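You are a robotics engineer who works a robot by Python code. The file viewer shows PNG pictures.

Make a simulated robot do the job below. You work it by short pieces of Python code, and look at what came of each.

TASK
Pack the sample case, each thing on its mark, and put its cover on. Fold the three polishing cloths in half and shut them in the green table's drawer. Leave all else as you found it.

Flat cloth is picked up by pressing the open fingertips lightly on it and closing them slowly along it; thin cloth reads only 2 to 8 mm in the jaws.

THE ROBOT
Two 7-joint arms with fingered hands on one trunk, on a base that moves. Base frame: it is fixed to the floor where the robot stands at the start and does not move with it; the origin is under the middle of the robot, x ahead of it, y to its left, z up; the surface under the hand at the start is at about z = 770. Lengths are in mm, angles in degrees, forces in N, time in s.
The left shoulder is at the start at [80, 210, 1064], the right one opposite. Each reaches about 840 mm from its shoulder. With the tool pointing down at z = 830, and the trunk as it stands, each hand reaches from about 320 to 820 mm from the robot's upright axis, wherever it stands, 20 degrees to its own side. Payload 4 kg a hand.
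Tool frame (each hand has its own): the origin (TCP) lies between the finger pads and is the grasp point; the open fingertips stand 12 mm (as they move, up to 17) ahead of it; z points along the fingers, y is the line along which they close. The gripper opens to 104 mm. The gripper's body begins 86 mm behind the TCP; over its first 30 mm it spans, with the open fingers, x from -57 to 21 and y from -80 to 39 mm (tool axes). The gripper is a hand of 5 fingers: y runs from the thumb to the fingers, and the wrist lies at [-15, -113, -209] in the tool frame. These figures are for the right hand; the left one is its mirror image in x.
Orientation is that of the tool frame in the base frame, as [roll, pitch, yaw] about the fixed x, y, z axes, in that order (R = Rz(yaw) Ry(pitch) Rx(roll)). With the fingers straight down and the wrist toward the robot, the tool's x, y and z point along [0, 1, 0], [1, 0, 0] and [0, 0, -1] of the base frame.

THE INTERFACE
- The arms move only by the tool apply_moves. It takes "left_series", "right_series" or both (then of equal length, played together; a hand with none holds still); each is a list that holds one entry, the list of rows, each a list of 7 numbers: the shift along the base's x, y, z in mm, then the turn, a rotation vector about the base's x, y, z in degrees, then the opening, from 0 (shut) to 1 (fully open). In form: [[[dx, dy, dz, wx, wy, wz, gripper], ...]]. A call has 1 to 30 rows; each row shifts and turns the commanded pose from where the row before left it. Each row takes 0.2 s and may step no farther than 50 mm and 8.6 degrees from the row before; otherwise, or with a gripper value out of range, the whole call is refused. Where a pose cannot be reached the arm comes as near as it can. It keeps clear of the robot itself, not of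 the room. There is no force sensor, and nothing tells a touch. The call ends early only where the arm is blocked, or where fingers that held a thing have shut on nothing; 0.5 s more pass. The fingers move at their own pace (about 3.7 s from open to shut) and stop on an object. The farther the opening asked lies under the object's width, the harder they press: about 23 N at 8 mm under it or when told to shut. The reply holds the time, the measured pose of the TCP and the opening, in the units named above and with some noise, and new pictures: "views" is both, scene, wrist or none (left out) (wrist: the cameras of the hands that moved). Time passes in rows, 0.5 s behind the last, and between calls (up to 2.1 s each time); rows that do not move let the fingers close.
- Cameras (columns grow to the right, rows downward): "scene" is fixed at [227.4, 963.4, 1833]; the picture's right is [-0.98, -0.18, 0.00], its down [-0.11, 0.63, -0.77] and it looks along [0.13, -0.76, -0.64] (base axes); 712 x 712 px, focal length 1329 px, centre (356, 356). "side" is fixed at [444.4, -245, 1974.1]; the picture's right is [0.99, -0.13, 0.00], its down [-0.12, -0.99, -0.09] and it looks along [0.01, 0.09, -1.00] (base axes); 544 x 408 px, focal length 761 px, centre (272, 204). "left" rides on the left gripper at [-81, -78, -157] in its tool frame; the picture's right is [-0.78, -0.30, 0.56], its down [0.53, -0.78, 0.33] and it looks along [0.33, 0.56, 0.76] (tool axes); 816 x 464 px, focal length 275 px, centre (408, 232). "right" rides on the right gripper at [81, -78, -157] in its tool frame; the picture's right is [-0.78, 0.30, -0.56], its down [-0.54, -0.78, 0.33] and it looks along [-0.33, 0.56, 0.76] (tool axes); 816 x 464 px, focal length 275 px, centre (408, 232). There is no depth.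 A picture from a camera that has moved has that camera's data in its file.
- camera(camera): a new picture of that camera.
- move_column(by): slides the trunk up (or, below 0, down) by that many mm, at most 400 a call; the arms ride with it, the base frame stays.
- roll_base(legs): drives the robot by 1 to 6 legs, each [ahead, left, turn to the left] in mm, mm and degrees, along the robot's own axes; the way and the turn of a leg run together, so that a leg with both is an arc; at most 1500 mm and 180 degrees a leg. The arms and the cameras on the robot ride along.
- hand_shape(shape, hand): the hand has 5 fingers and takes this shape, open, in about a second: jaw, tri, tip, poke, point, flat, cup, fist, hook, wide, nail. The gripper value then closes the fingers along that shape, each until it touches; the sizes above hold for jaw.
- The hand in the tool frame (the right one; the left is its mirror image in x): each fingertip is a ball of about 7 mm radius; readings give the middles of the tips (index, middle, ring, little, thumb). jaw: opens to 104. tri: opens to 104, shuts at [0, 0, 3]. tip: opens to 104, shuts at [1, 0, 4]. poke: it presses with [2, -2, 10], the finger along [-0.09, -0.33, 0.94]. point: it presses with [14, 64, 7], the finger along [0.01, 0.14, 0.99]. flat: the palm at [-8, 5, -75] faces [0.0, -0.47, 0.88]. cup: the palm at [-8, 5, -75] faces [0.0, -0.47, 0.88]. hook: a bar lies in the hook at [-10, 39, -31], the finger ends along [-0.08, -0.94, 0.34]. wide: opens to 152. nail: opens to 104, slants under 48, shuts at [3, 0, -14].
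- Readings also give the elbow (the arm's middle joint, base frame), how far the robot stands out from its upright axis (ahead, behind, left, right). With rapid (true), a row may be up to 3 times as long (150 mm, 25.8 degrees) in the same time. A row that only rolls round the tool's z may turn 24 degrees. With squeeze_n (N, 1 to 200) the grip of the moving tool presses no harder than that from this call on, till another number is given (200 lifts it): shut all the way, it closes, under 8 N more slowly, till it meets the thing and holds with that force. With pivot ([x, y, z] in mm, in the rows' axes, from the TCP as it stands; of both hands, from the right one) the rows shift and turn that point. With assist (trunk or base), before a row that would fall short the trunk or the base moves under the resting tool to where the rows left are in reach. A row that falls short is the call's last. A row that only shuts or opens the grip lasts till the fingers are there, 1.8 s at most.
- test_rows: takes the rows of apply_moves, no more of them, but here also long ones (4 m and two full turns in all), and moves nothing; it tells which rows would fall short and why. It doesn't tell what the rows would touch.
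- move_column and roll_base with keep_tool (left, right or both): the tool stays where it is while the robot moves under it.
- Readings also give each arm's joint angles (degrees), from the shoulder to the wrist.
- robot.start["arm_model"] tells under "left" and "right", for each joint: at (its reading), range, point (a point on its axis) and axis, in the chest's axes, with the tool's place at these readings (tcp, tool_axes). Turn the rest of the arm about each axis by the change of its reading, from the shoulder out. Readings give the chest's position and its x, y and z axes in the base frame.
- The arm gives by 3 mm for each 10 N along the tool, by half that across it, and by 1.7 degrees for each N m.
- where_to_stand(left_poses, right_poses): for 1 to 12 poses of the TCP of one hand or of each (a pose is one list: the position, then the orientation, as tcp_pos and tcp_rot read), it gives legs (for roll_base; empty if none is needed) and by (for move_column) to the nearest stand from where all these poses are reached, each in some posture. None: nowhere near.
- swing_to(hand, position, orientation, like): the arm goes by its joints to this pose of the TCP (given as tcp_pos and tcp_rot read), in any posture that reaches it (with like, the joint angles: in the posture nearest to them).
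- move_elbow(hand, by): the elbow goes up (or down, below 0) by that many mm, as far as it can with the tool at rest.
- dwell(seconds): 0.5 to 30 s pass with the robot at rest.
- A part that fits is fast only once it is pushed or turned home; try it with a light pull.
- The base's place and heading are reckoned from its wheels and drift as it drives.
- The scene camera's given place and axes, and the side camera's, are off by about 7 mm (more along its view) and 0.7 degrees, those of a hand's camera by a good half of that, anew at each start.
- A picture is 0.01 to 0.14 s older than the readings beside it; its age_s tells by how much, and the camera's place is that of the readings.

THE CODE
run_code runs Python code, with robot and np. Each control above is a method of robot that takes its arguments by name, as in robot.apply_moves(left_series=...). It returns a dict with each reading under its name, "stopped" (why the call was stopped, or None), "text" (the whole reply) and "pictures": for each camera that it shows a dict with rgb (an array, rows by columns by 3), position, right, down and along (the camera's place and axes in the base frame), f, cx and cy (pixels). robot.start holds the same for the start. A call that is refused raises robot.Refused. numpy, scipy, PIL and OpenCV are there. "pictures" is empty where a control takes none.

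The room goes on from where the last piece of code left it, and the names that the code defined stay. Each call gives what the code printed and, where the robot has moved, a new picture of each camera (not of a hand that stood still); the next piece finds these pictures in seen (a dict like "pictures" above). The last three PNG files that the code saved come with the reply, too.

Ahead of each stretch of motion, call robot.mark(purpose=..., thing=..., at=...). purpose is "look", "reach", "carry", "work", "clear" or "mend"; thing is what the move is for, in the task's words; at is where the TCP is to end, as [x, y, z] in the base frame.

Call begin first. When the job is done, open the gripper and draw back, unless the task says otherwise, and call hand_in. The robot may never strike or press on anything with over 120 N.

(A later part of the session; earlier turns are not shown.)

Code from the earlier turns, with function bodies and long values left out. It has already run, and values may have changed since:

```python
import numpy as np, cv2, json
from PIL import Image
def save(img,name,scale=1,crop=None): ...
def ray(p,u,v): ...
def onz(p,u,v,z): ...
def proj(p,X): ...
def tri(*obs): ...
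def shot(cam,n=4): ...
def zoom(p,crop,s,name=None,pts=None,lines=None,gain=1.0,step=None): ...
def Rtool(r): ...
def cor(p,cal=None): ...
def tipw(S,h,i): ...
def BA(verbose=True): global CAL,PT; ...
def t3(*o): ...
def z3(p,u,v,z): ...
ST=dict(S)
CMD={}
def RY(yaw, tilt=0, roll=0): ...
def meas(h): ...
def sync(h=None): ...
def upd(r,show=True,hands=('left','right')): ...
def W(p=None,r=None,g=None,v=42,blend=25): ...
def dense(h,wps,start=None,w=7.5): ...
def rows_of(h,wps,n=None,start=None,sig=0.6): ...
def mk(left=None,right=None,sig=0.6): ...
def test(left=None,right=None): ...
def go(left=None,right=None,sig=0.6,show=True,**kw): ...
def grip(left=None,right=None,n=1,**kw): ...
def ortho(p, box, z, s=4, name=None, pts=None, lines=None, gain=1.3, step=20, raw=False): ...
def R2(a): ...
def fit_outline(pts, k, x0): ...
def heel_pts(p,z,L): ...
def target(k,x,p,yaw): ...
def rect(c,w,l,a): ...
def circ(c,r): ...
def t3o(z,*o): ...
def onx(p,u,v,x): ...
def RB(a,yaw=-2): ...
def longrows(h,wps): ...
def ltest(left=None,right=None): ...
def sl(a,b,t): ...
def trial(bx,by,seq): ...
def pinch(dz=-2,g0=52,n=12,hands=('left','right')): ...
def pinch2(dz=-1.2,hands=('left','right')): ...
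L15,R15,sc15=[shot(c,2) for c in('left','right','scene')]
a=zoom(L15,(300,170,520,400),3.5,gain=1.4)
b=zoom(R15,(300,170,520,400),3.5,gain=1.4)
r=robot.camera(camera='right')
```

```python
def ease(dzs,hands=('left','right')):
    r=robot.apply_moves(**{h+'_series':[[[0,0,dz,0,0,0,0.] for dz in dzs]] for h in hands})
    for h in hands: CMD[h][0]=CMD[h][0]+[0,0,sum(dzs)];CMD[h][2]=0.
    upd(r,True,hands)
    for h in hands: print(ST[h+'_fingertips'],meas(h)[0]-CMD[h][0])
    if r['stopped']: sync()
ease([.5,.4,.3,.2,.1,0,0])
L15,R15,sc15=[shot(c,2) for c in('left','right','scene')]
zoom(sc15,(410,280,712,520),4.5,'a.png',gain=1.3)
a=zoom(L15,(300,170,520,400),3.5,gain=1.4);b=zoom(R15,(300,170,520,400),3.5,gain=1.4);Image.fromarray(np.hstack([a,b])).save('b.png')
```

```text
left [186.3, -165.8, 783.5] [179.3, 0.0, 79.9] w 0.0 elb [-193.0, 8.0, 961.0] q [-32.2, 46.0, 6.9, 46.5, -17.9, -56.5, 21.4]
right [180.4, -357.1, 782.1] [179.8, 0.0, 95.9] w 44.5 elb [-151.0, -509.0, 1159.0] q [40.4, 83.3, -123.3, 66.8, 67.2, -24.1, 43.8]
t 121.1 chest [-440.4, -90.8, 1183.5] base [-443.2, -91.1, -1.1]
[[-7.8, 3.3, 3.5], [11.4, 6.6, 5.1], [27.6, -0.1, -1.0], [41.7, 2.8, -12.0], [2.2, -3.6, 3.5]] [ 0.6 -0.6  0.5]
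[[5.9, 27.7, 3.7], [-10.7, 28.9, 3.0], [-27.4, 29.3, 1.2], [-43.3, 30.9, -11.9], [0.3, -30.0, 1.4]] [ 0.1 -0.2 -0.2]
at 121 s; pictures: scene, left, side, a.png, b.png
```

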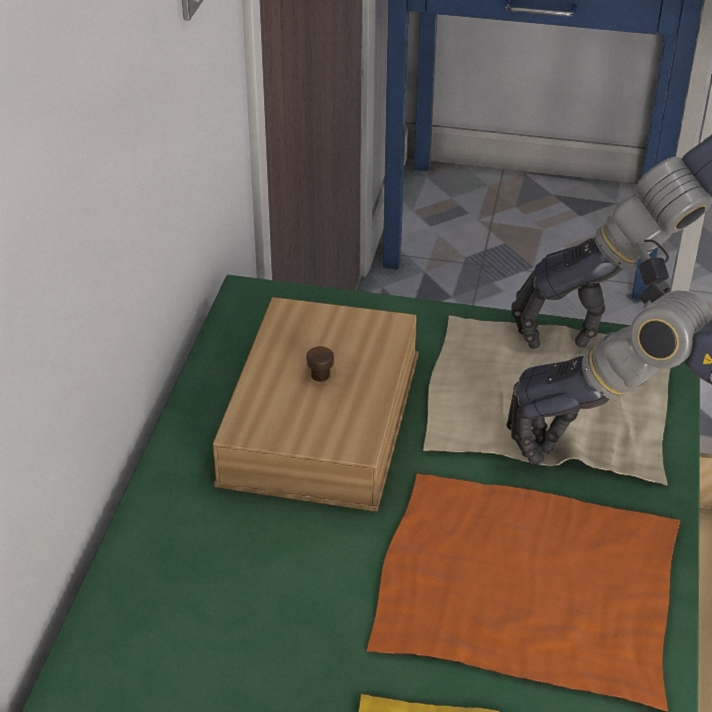

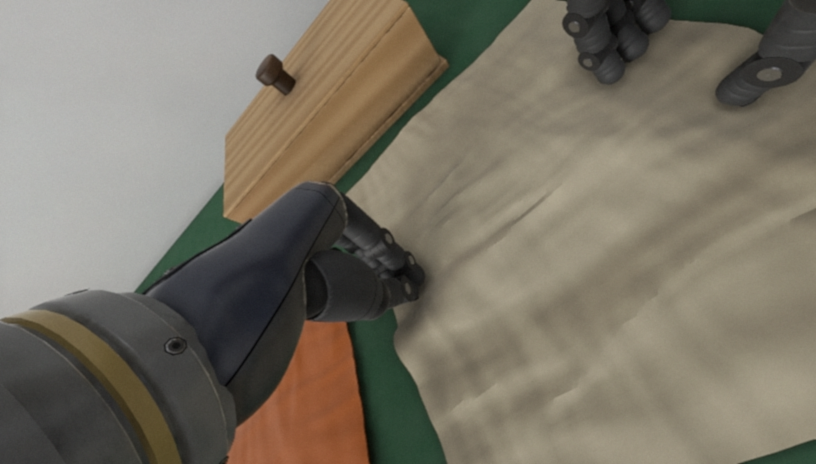

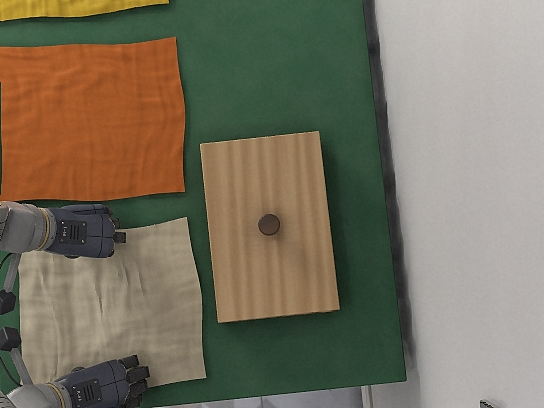

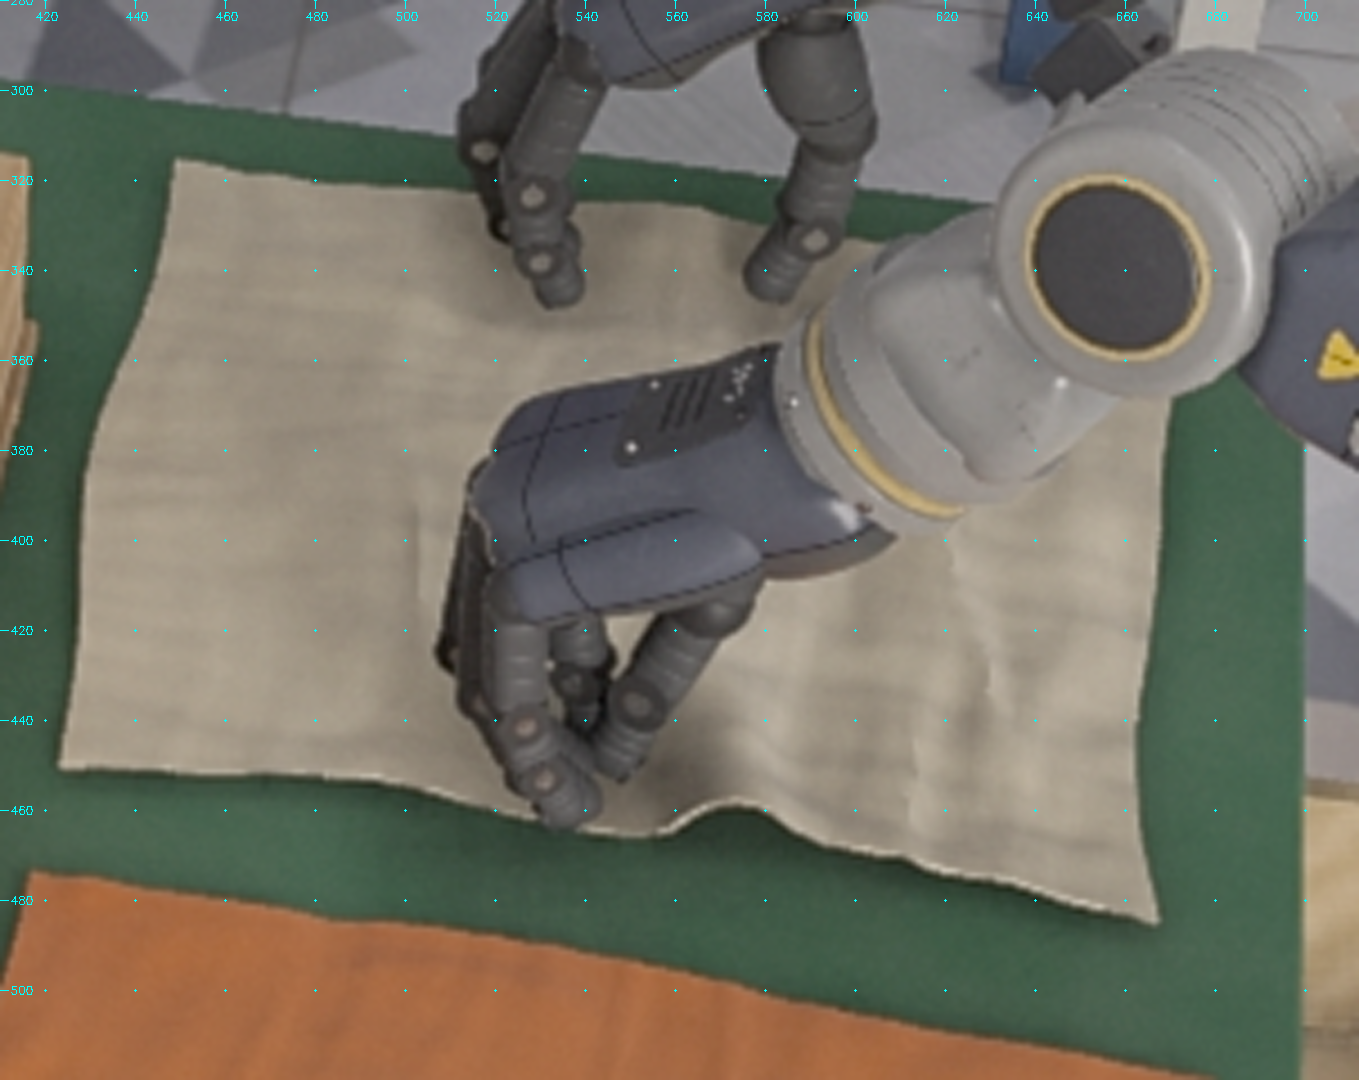

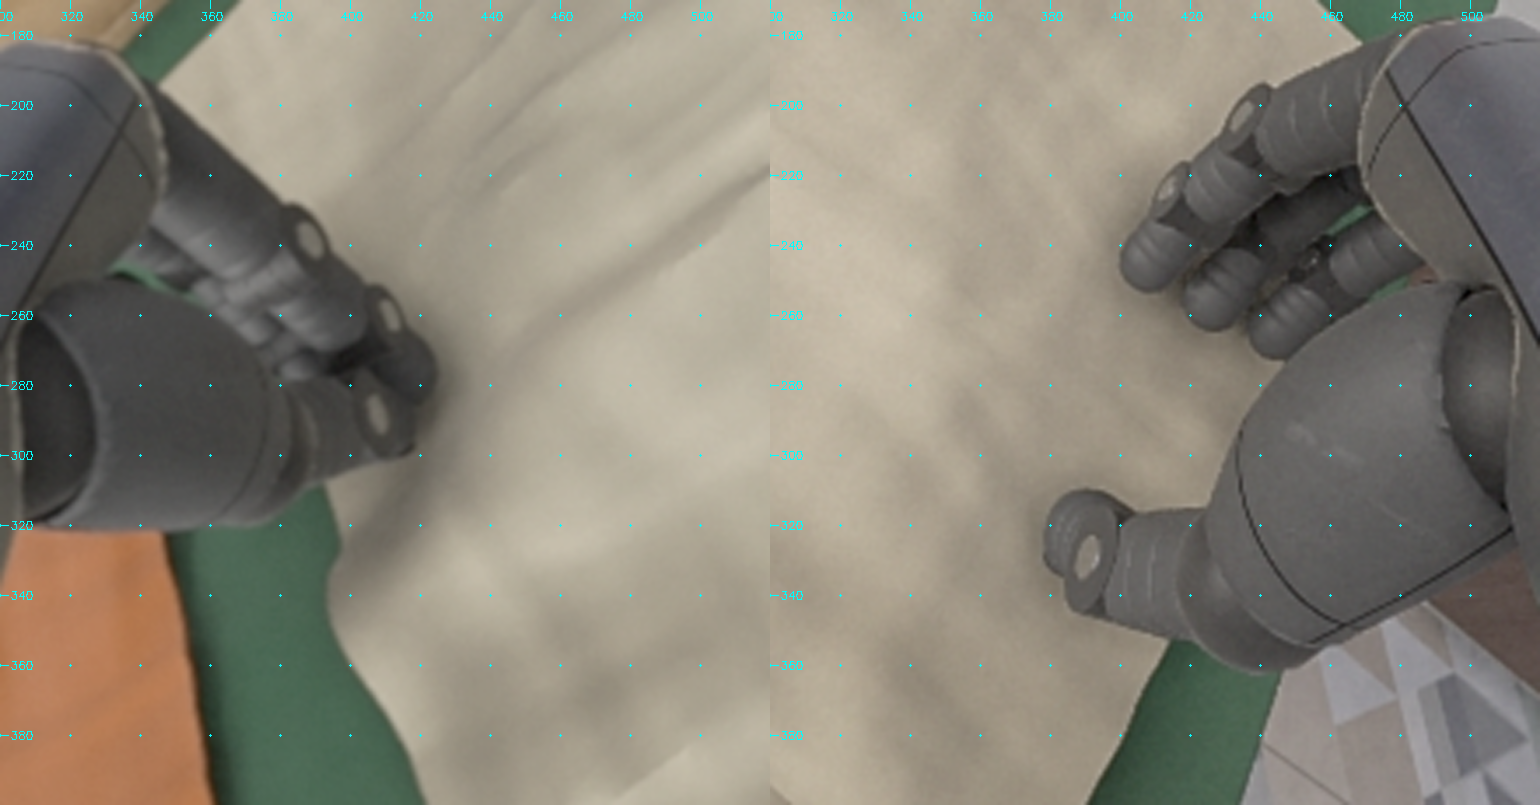

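```python
robot.mark(purpose='mend',thing='the beige polishing cloth',at=[180,-166,783])
sync()
go(left=[W([184,-166,794],None,20,v=12),W([180,-167,796],RY(80,1.2),62,v=1)],right=[W([180,-357,794],None,50,v=12),W([180.5,-357,796],RY(96,0.6),62,v=1)])
for h in('left','right'): print(ST[h+'_fingertips'])
L15,R15,sc15,sd15=[shot(c,2) for c in('left','right','scene','side')]
zoom(sc15,(410,280,712,520),4.5,'a.png',gain=1.3)
a=[ortho(p,(10,360,-420,-110),774,2.4,step=20) for p in(sd15,L15)];Image.fromarray(np.hstack(a)).save('b.png')
```

```text
left [180.0, -166.7, 795.1] [179.0, 0.2, 80.0] w 60.8 elb [-198.0, 9.0, 957.0] q [-32.9, 44.9, 6.9, 50.6, -17.5, -59.0, 21.2]
right [180.4, -356.7, 795.3] [179.4, -0.1, 95.9] w 62.0 elb [-154.0, -513.0, 1166.0] q [41.3, 84.7, -122.3, 68.8, 67.0, -25.0, 44.2]
t 123.8 chest [-440.3, -90.8, 1183.5] base [-443.3, -91.0, -1.1]
[[-5.9, 37.5, 3.6], [10.7, 38.9, 3.2], [27.4, 38.7, 0.9], [41.4, 39.4, -12.1], [-0.4, -39.1, 2.4]]
[[5.8, 39.1, 4.0], [-10.8, 37.9, 4.1], [-28.3, 39.1, 1.4], [-42.3, 40.3, -12.2], [0.3, -39.0, 3.2]]
at 124 s; pictures: scene, right, left, side, a.png, b.png
```

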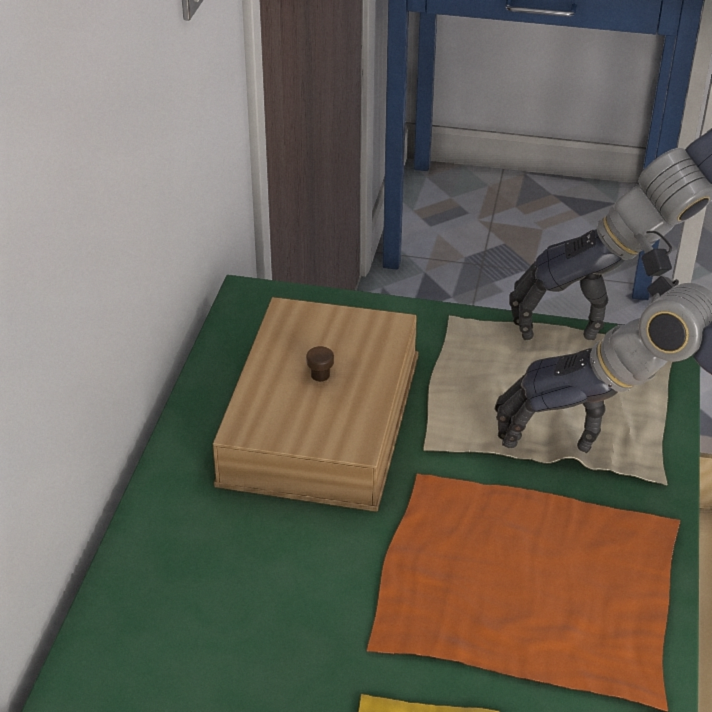

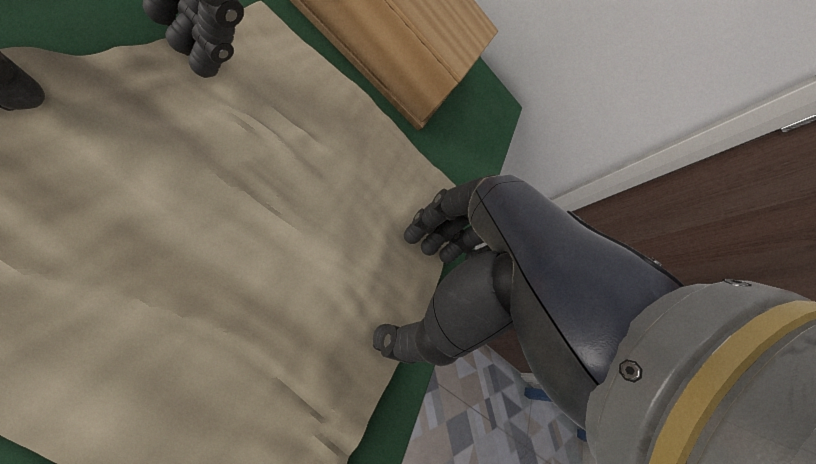

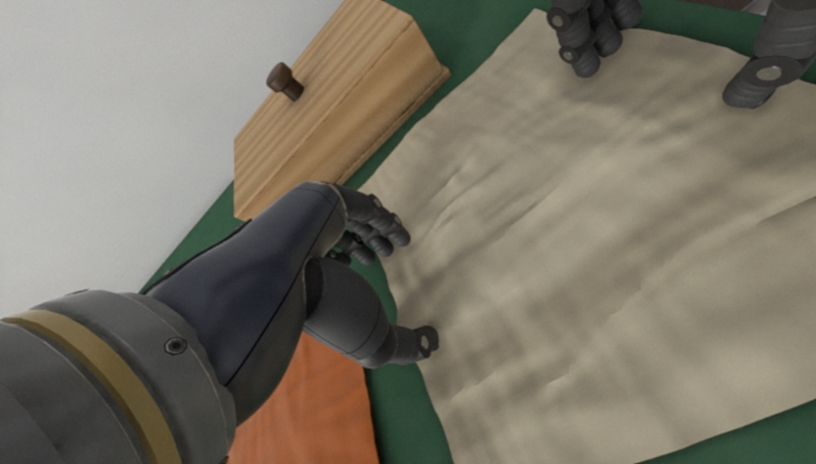

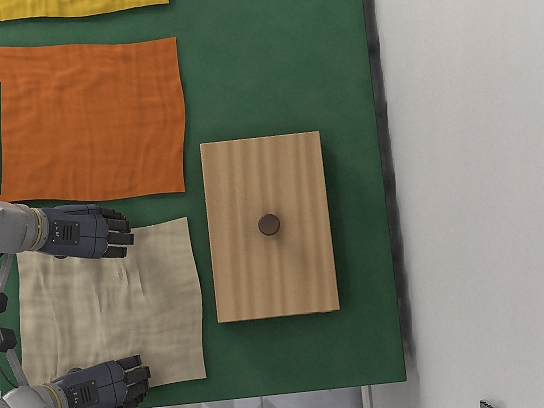

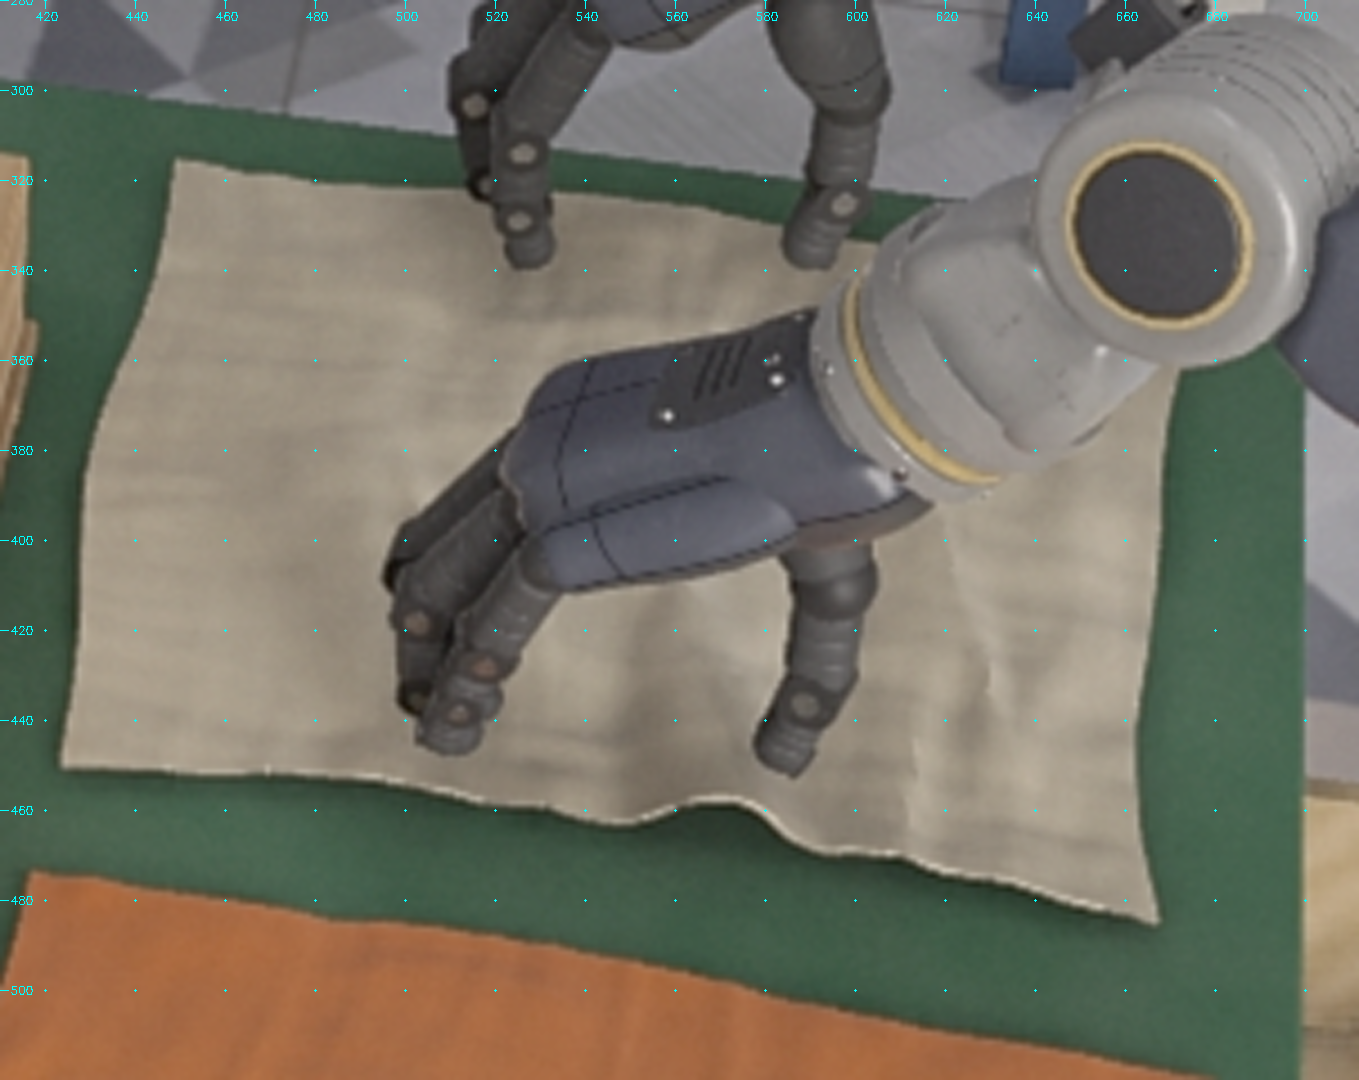

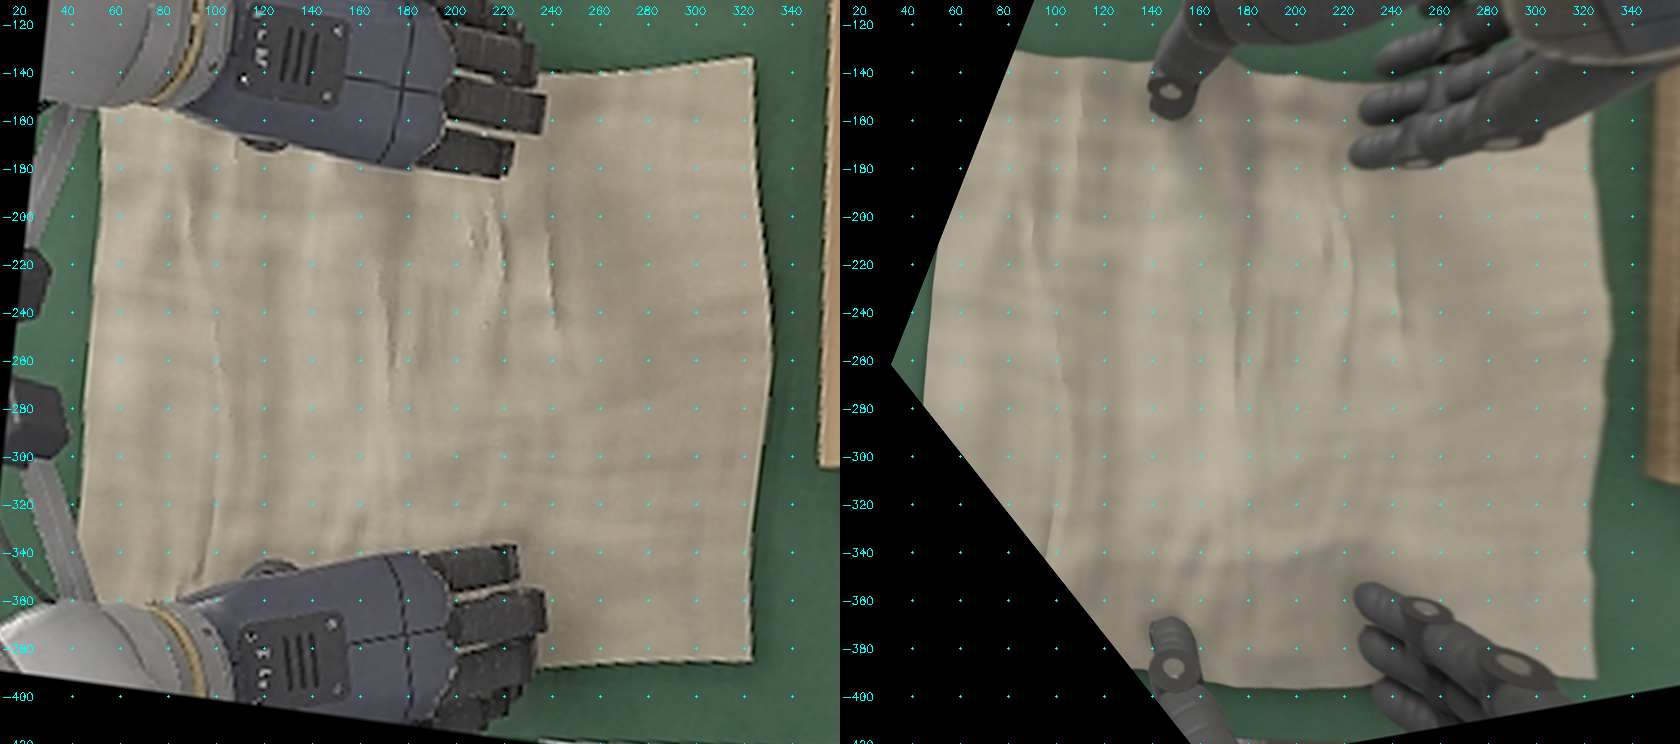

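```python
def step(rowsL=None,rowsR=None,**kw):
    D={h:r for h,r in(('left',rowsL),('right',rowsR)) if r is not None}
    r=robot.apply_moves(**{h+'_series':[[[*map(float,x[:3]),0,0,0,float(x[3])/104] for x in v]] for h,v in D.items()},**kw)
    upd(r,False)
    for h,v in D.items():
        CMD[h][0]=CMD[h][0]+np.sum([x[:3] for x in v],0);CMD[h][2]=v[-1][3]/104
        f=ST[h+'_fingertips'];print(h,ST[h+'_tcp_pos'],ST[h+'_tcp_rot'][0],'w',ST[h+'_grip_width'],'err',meas(h)[0]-CMD[h][0],'tips',[f[i][1:] for i in(0,1,2,4)])
    if r['stopped']: sync()
    return r
sync()
step([[1.5,0,-7,62],[1,0,-4,62],[0,0,-2.1,62]],[[0,0,-7,62],[0,0,-4,62],[0,0,-2.6,62]])
g=62
for k in range(4):
    rows=[[0,0,0,g-3.4*(i+1)] for i in range(4)]
    r=step(rows,rows);g=rows[-1][3]
    if r['stopped'] or max(ST['left_grip_width'],ST['right_grip_width'])>g+7: break
L15,R15,sc15=[shot(c,2) for c in('left','right','scene')]
zoom(sc15,(410,280,712,520),4.5,'a.png',gain=1.3)
a=zoom(L15,(300,170,520,400),3.5,gain=1.4);b=zoom(R15,(300,170,520,400),3.5,gain=1.4);Image.fromarray(np.hstack([a,b])).save('b.png')
```

```text
left [182.8, -166.3, 782.8] 179.0 w 60.8 err [0.3 0.4 0.8] tips [[37.5, 3.6], [38.9, 3.2], [38.7, 0.9], [-39.1, 2.4]]
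right [180.5, -357.1, 782.7] 179.4 w 62.0 err [ 0.1 -0.4  1. ] tips [[39.1, 4.0], [37.9, 4.1], [39.1, 1.4], [-39.0, 3.2]]
STOPPED: stopped in row 4 (right hand): the held thing left the tool; the commanded pose is now the measured one
left [182.8, -166.4, 782.5] 179.0 w 37.8 err [0.3 0.3 0.5] tips [[25.9, 3.2], [26.6, 3.6], [21.0, 0.7], [-22.3, 1.6]]
right [180.6, -357.1, 782.7] 179.4 w 46.4 err [ 0.2 -0.4  1. ] tips [[31.9, 3.8], [30.4, 3.7], [32.5, 2.0], [-32.2, 3.3]]
at 127 s; pictures: scene, right, left, side, a.png, b.png
```

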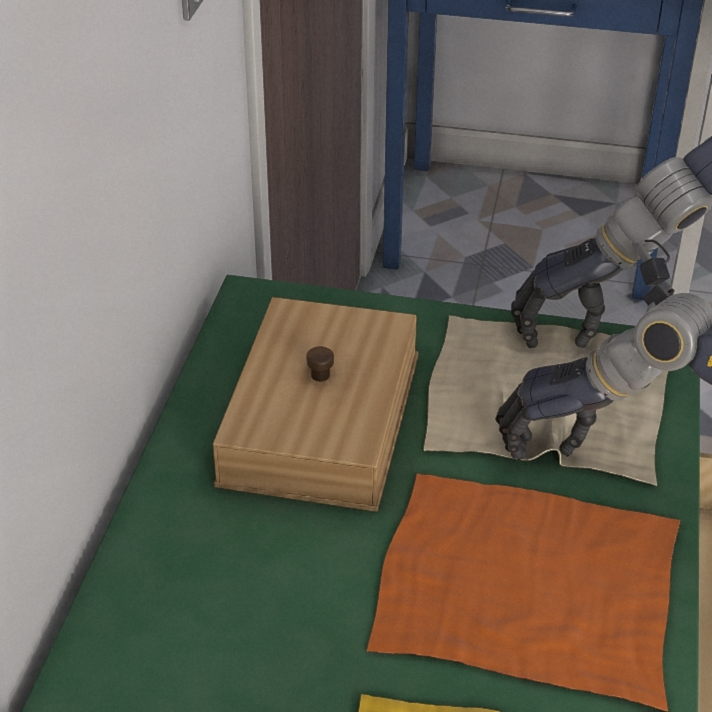

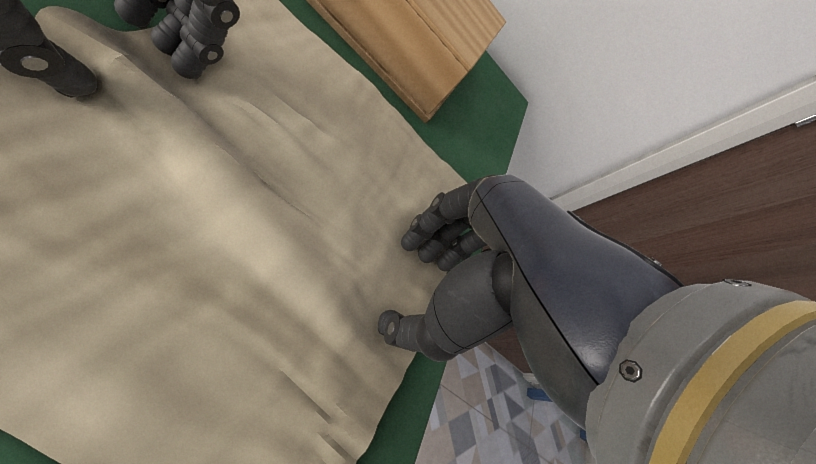

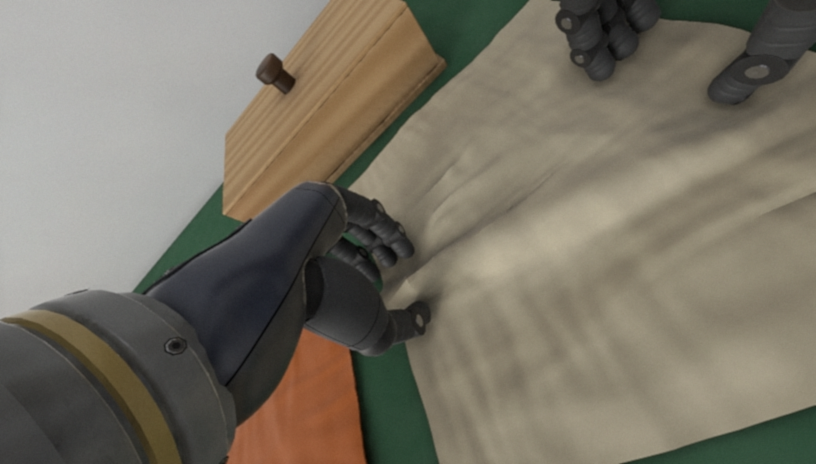

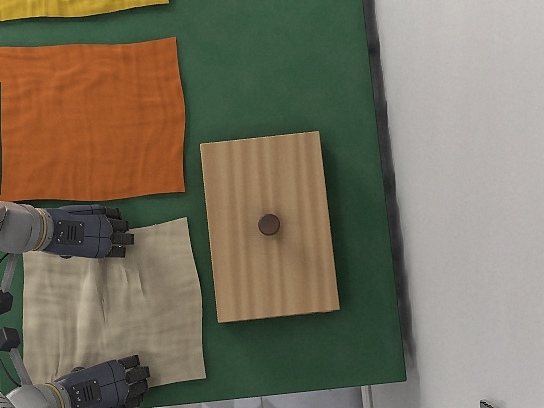

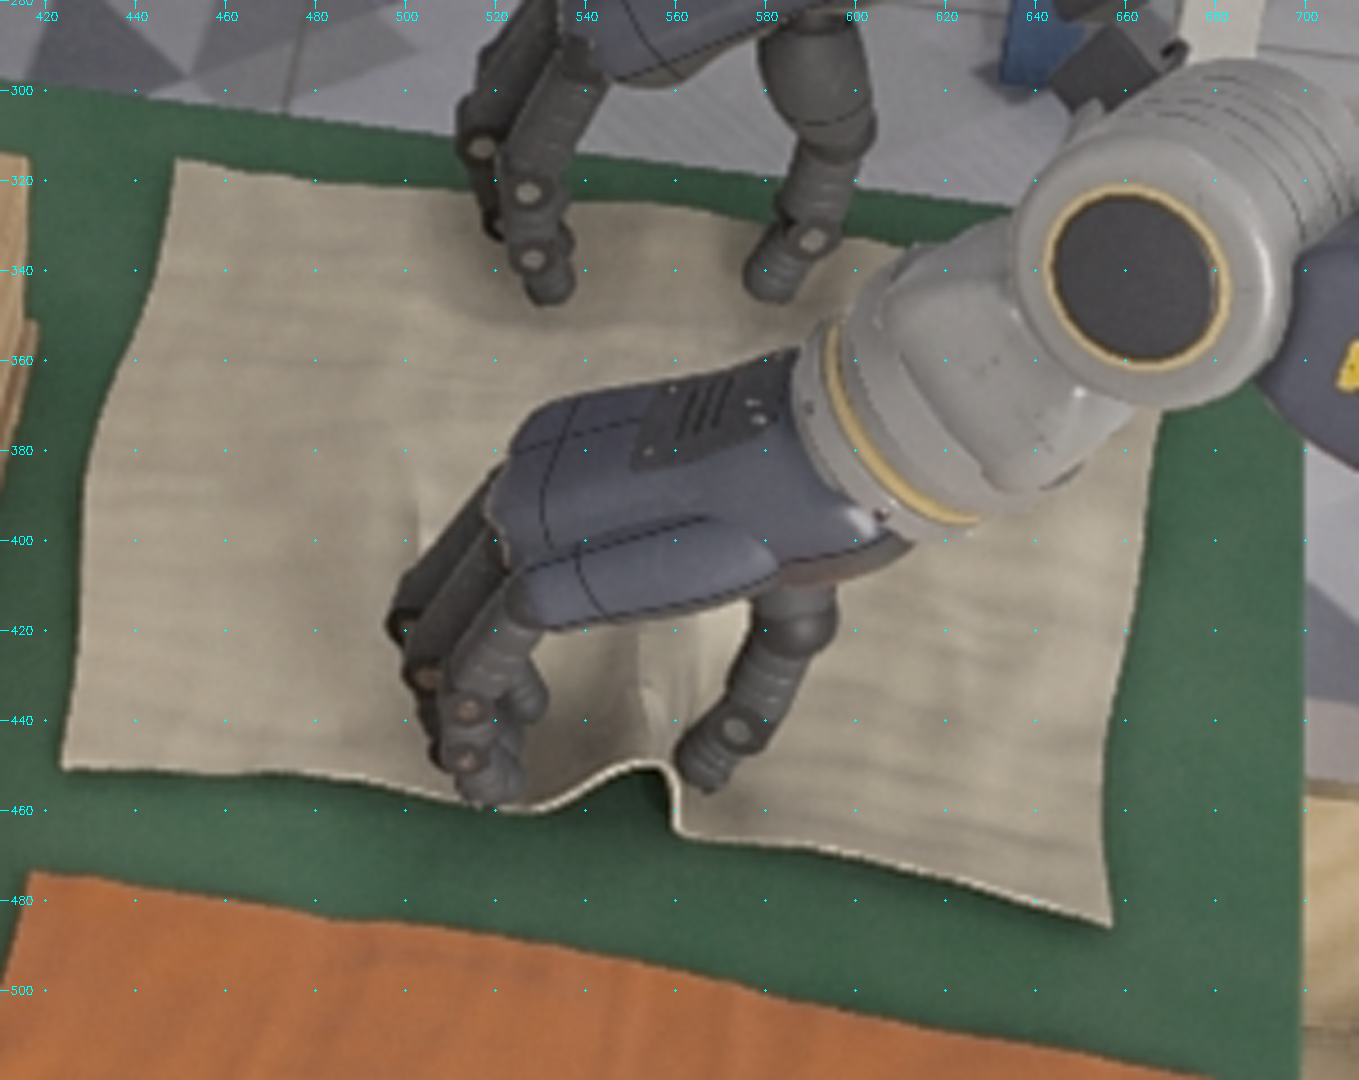

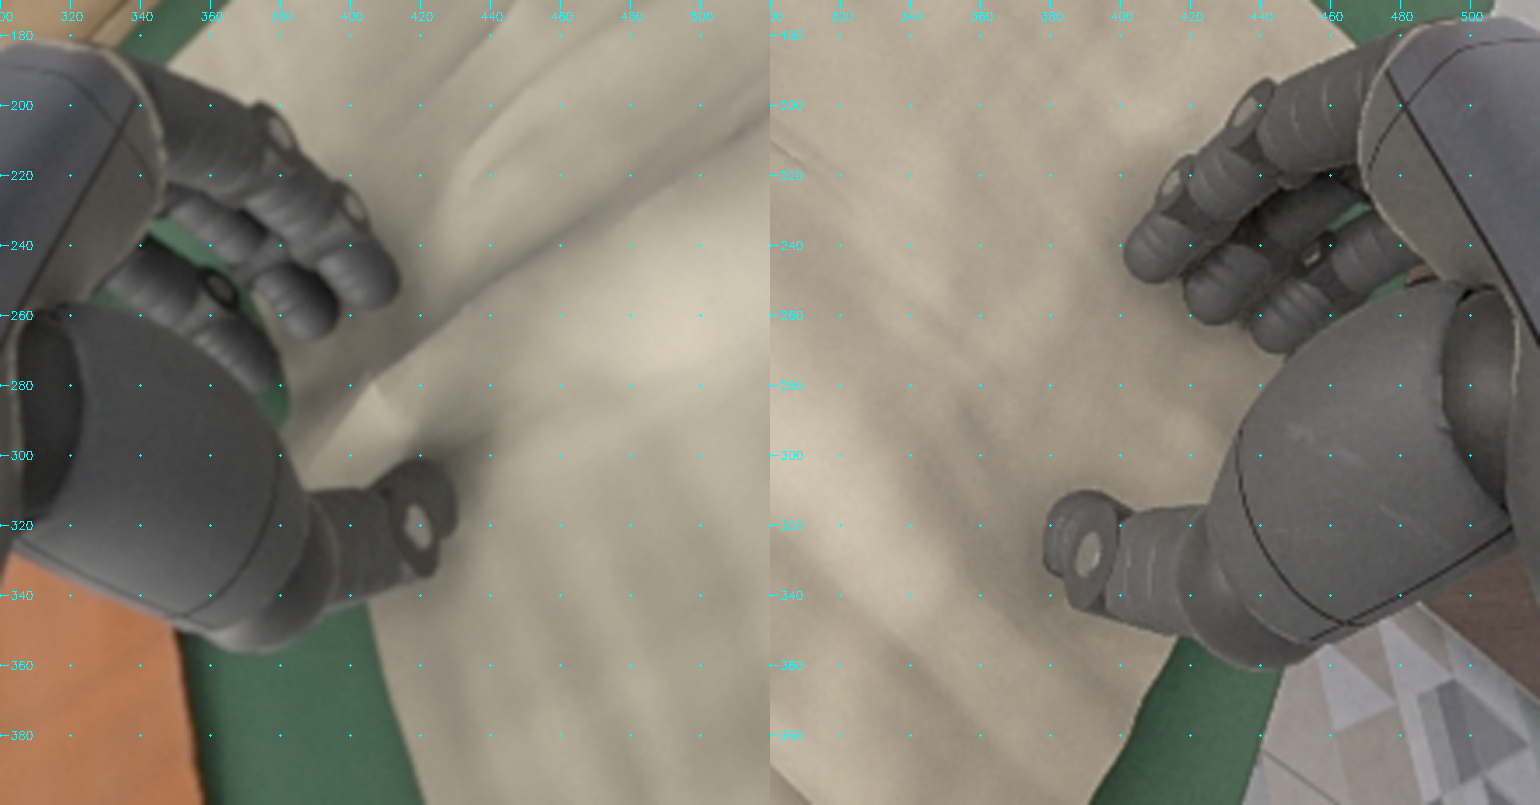

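```python
def look2():
    global L15,R15,sc15,sd15
    L15,R15,sc15,sd15=[shot(c,2) for c in('left','right','scene','side')]
    zoom(sc15,(410,280,712,520),4.5,'a.png',gain=1.3)
    a=zoom(L15,(300,170,520,400),3.5,gain=1.4);b=zoom(R15,(300,170,520,400),3.5,gain=1.4);Image.fromarray(np.hstack([a,b])).save('b.png')
sync()
gl,gr=ST['left_grip_width'],ST['right_grip_width']
r=step([[0,0,-2,gl],[0,0,0,gl]]+[[0,0,0,gl-3.4*(i+1)] for i in range(5)],[[0,0,-2,gr],[0,0,0,gr]]+[[0,0,0,gr-3.4*(i+1)] for i in range(5)])
look2()
```

```text
left [183.3, -166.5, 781.4] 178.8 w 18.7 err [ 0.5 -0.1  0.9] tips [[12.6, 2.8], [17.2, 2.7], [14.3, 1.0], [-6.5, 0.2]]
right [180.9, -357.0, 781.3] 179.3 w 24.6 err [0.3 0.1 0.6] tips [[15.2, 3.1], [19.1, 2.1], [15.6, 0.1], [-10.1, 0.1]]
at 131 s; pictures: scene, right, left, side, a.png, b.png
```

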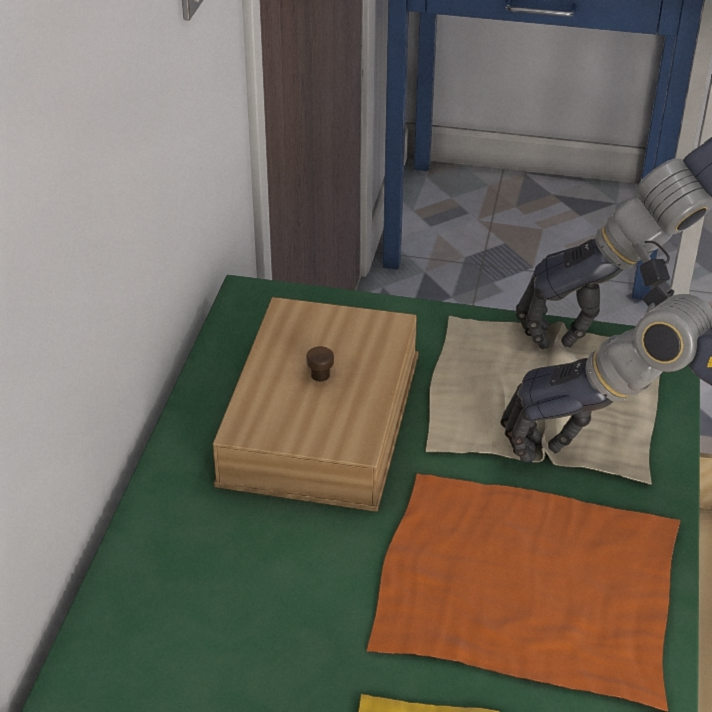

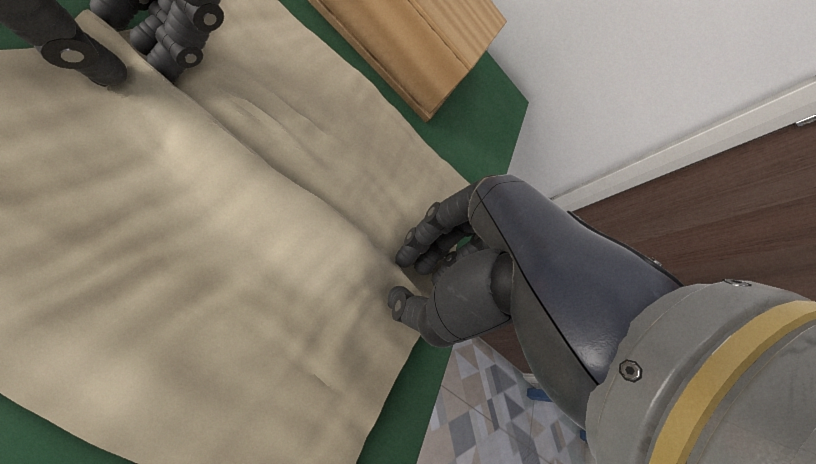

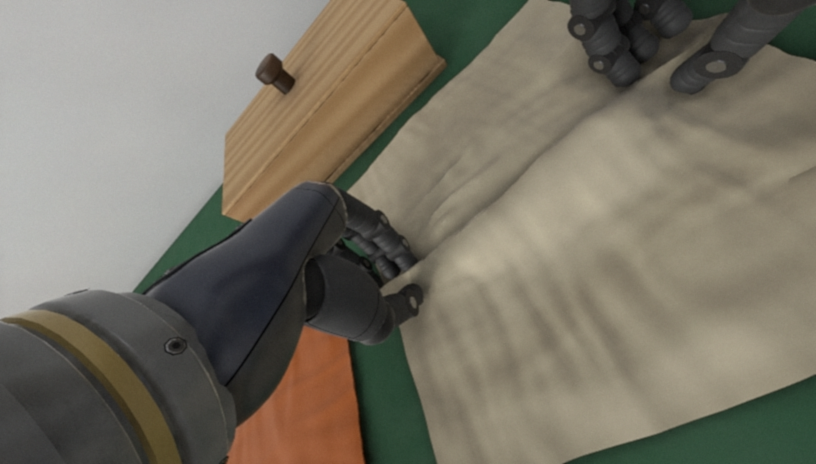

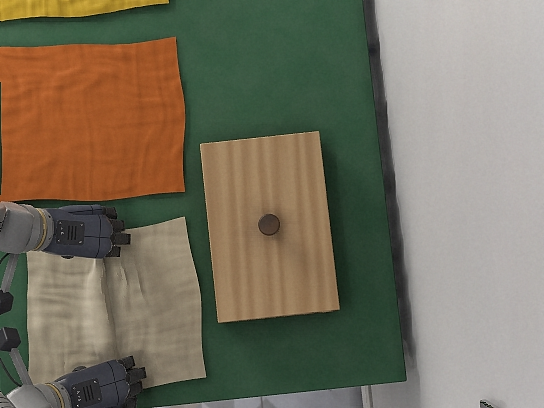

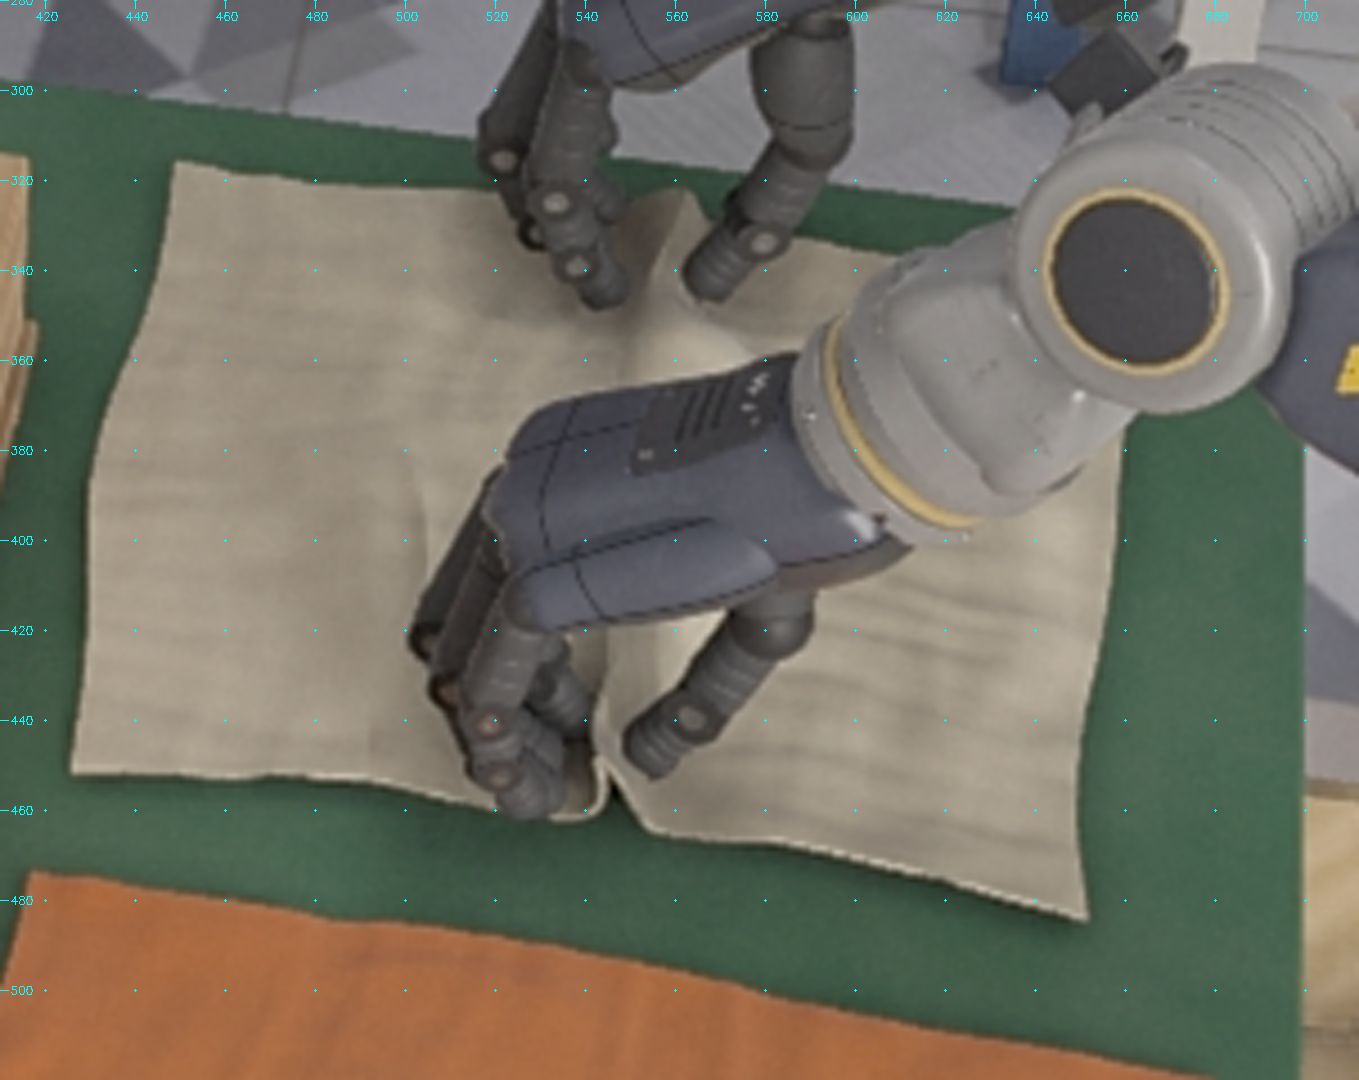

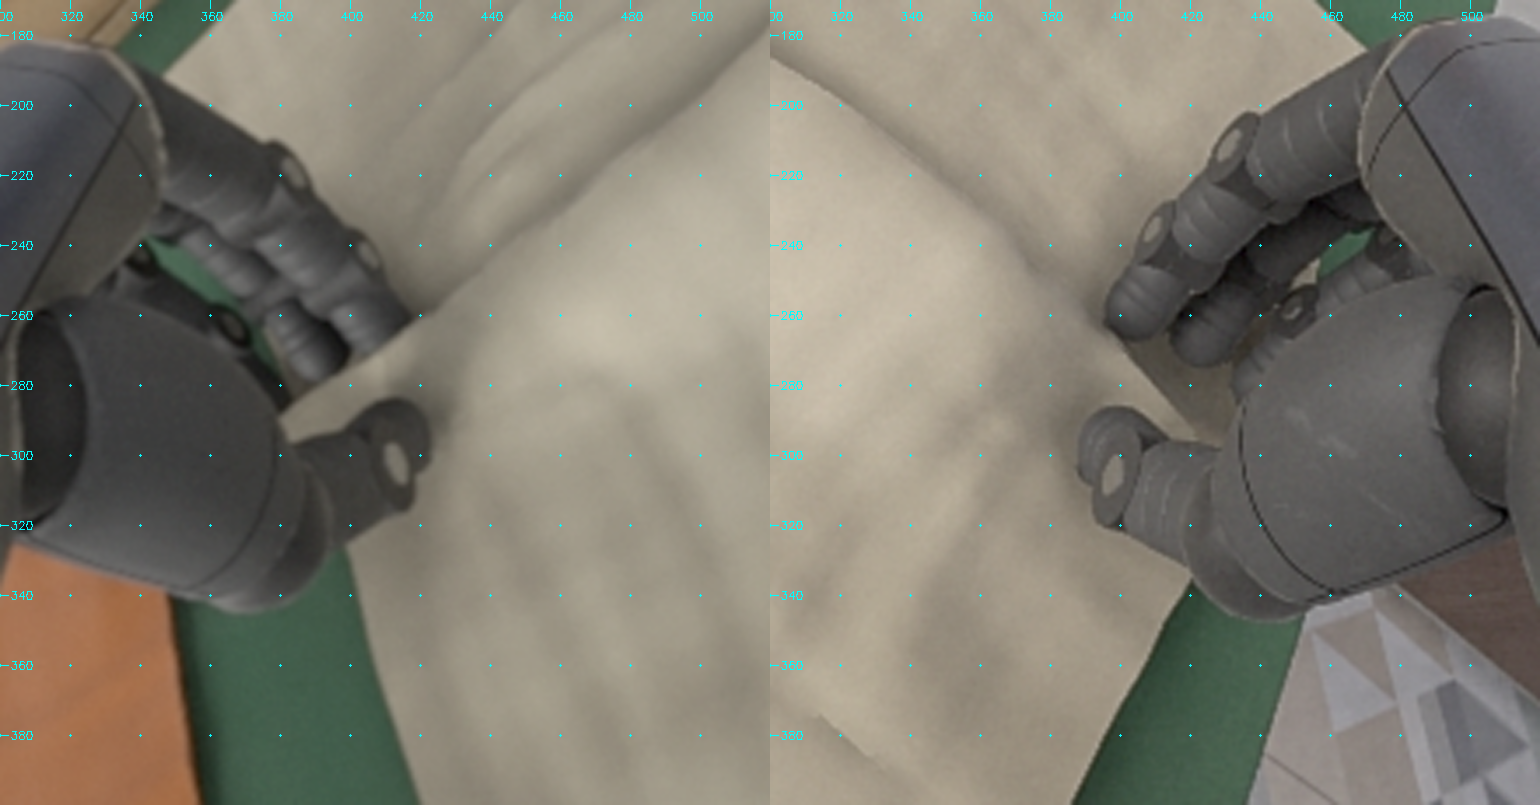

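```python
gl,gr=CMD['left'][2]*104,CMD['right'][2]*104;n=7
r=step([[0,0,-0.8*(i==0),max(0,gl*(1-(i+1)/5))] for i in range(n)]+[[0,0,0,0]]*2,[[0,0,-1.2*(i==0),gr*(1-(i+1)/n)] for i in range(n)]+[[0,0,0,0]]*2)
look2()
```

```text
left [183.0, -166.1, 782.1] 178.8 w 4.3 err [0.2 0.3 2.4] tips [[10.0, 3.7], [7.5, 3.3], [5.3, 1.4], [-3.1, 0.8]]
right [180.1, -357.1, 781.5] 179.2 w 7.0 err [-0.5  0.   2. ] tips [[10.8, 4.0], [9.2, 2.9], [6.7, -0.3], [-3.2, -0.2]]
at 134 s; pictures: scene, right, left, side, a.png, b.png
```

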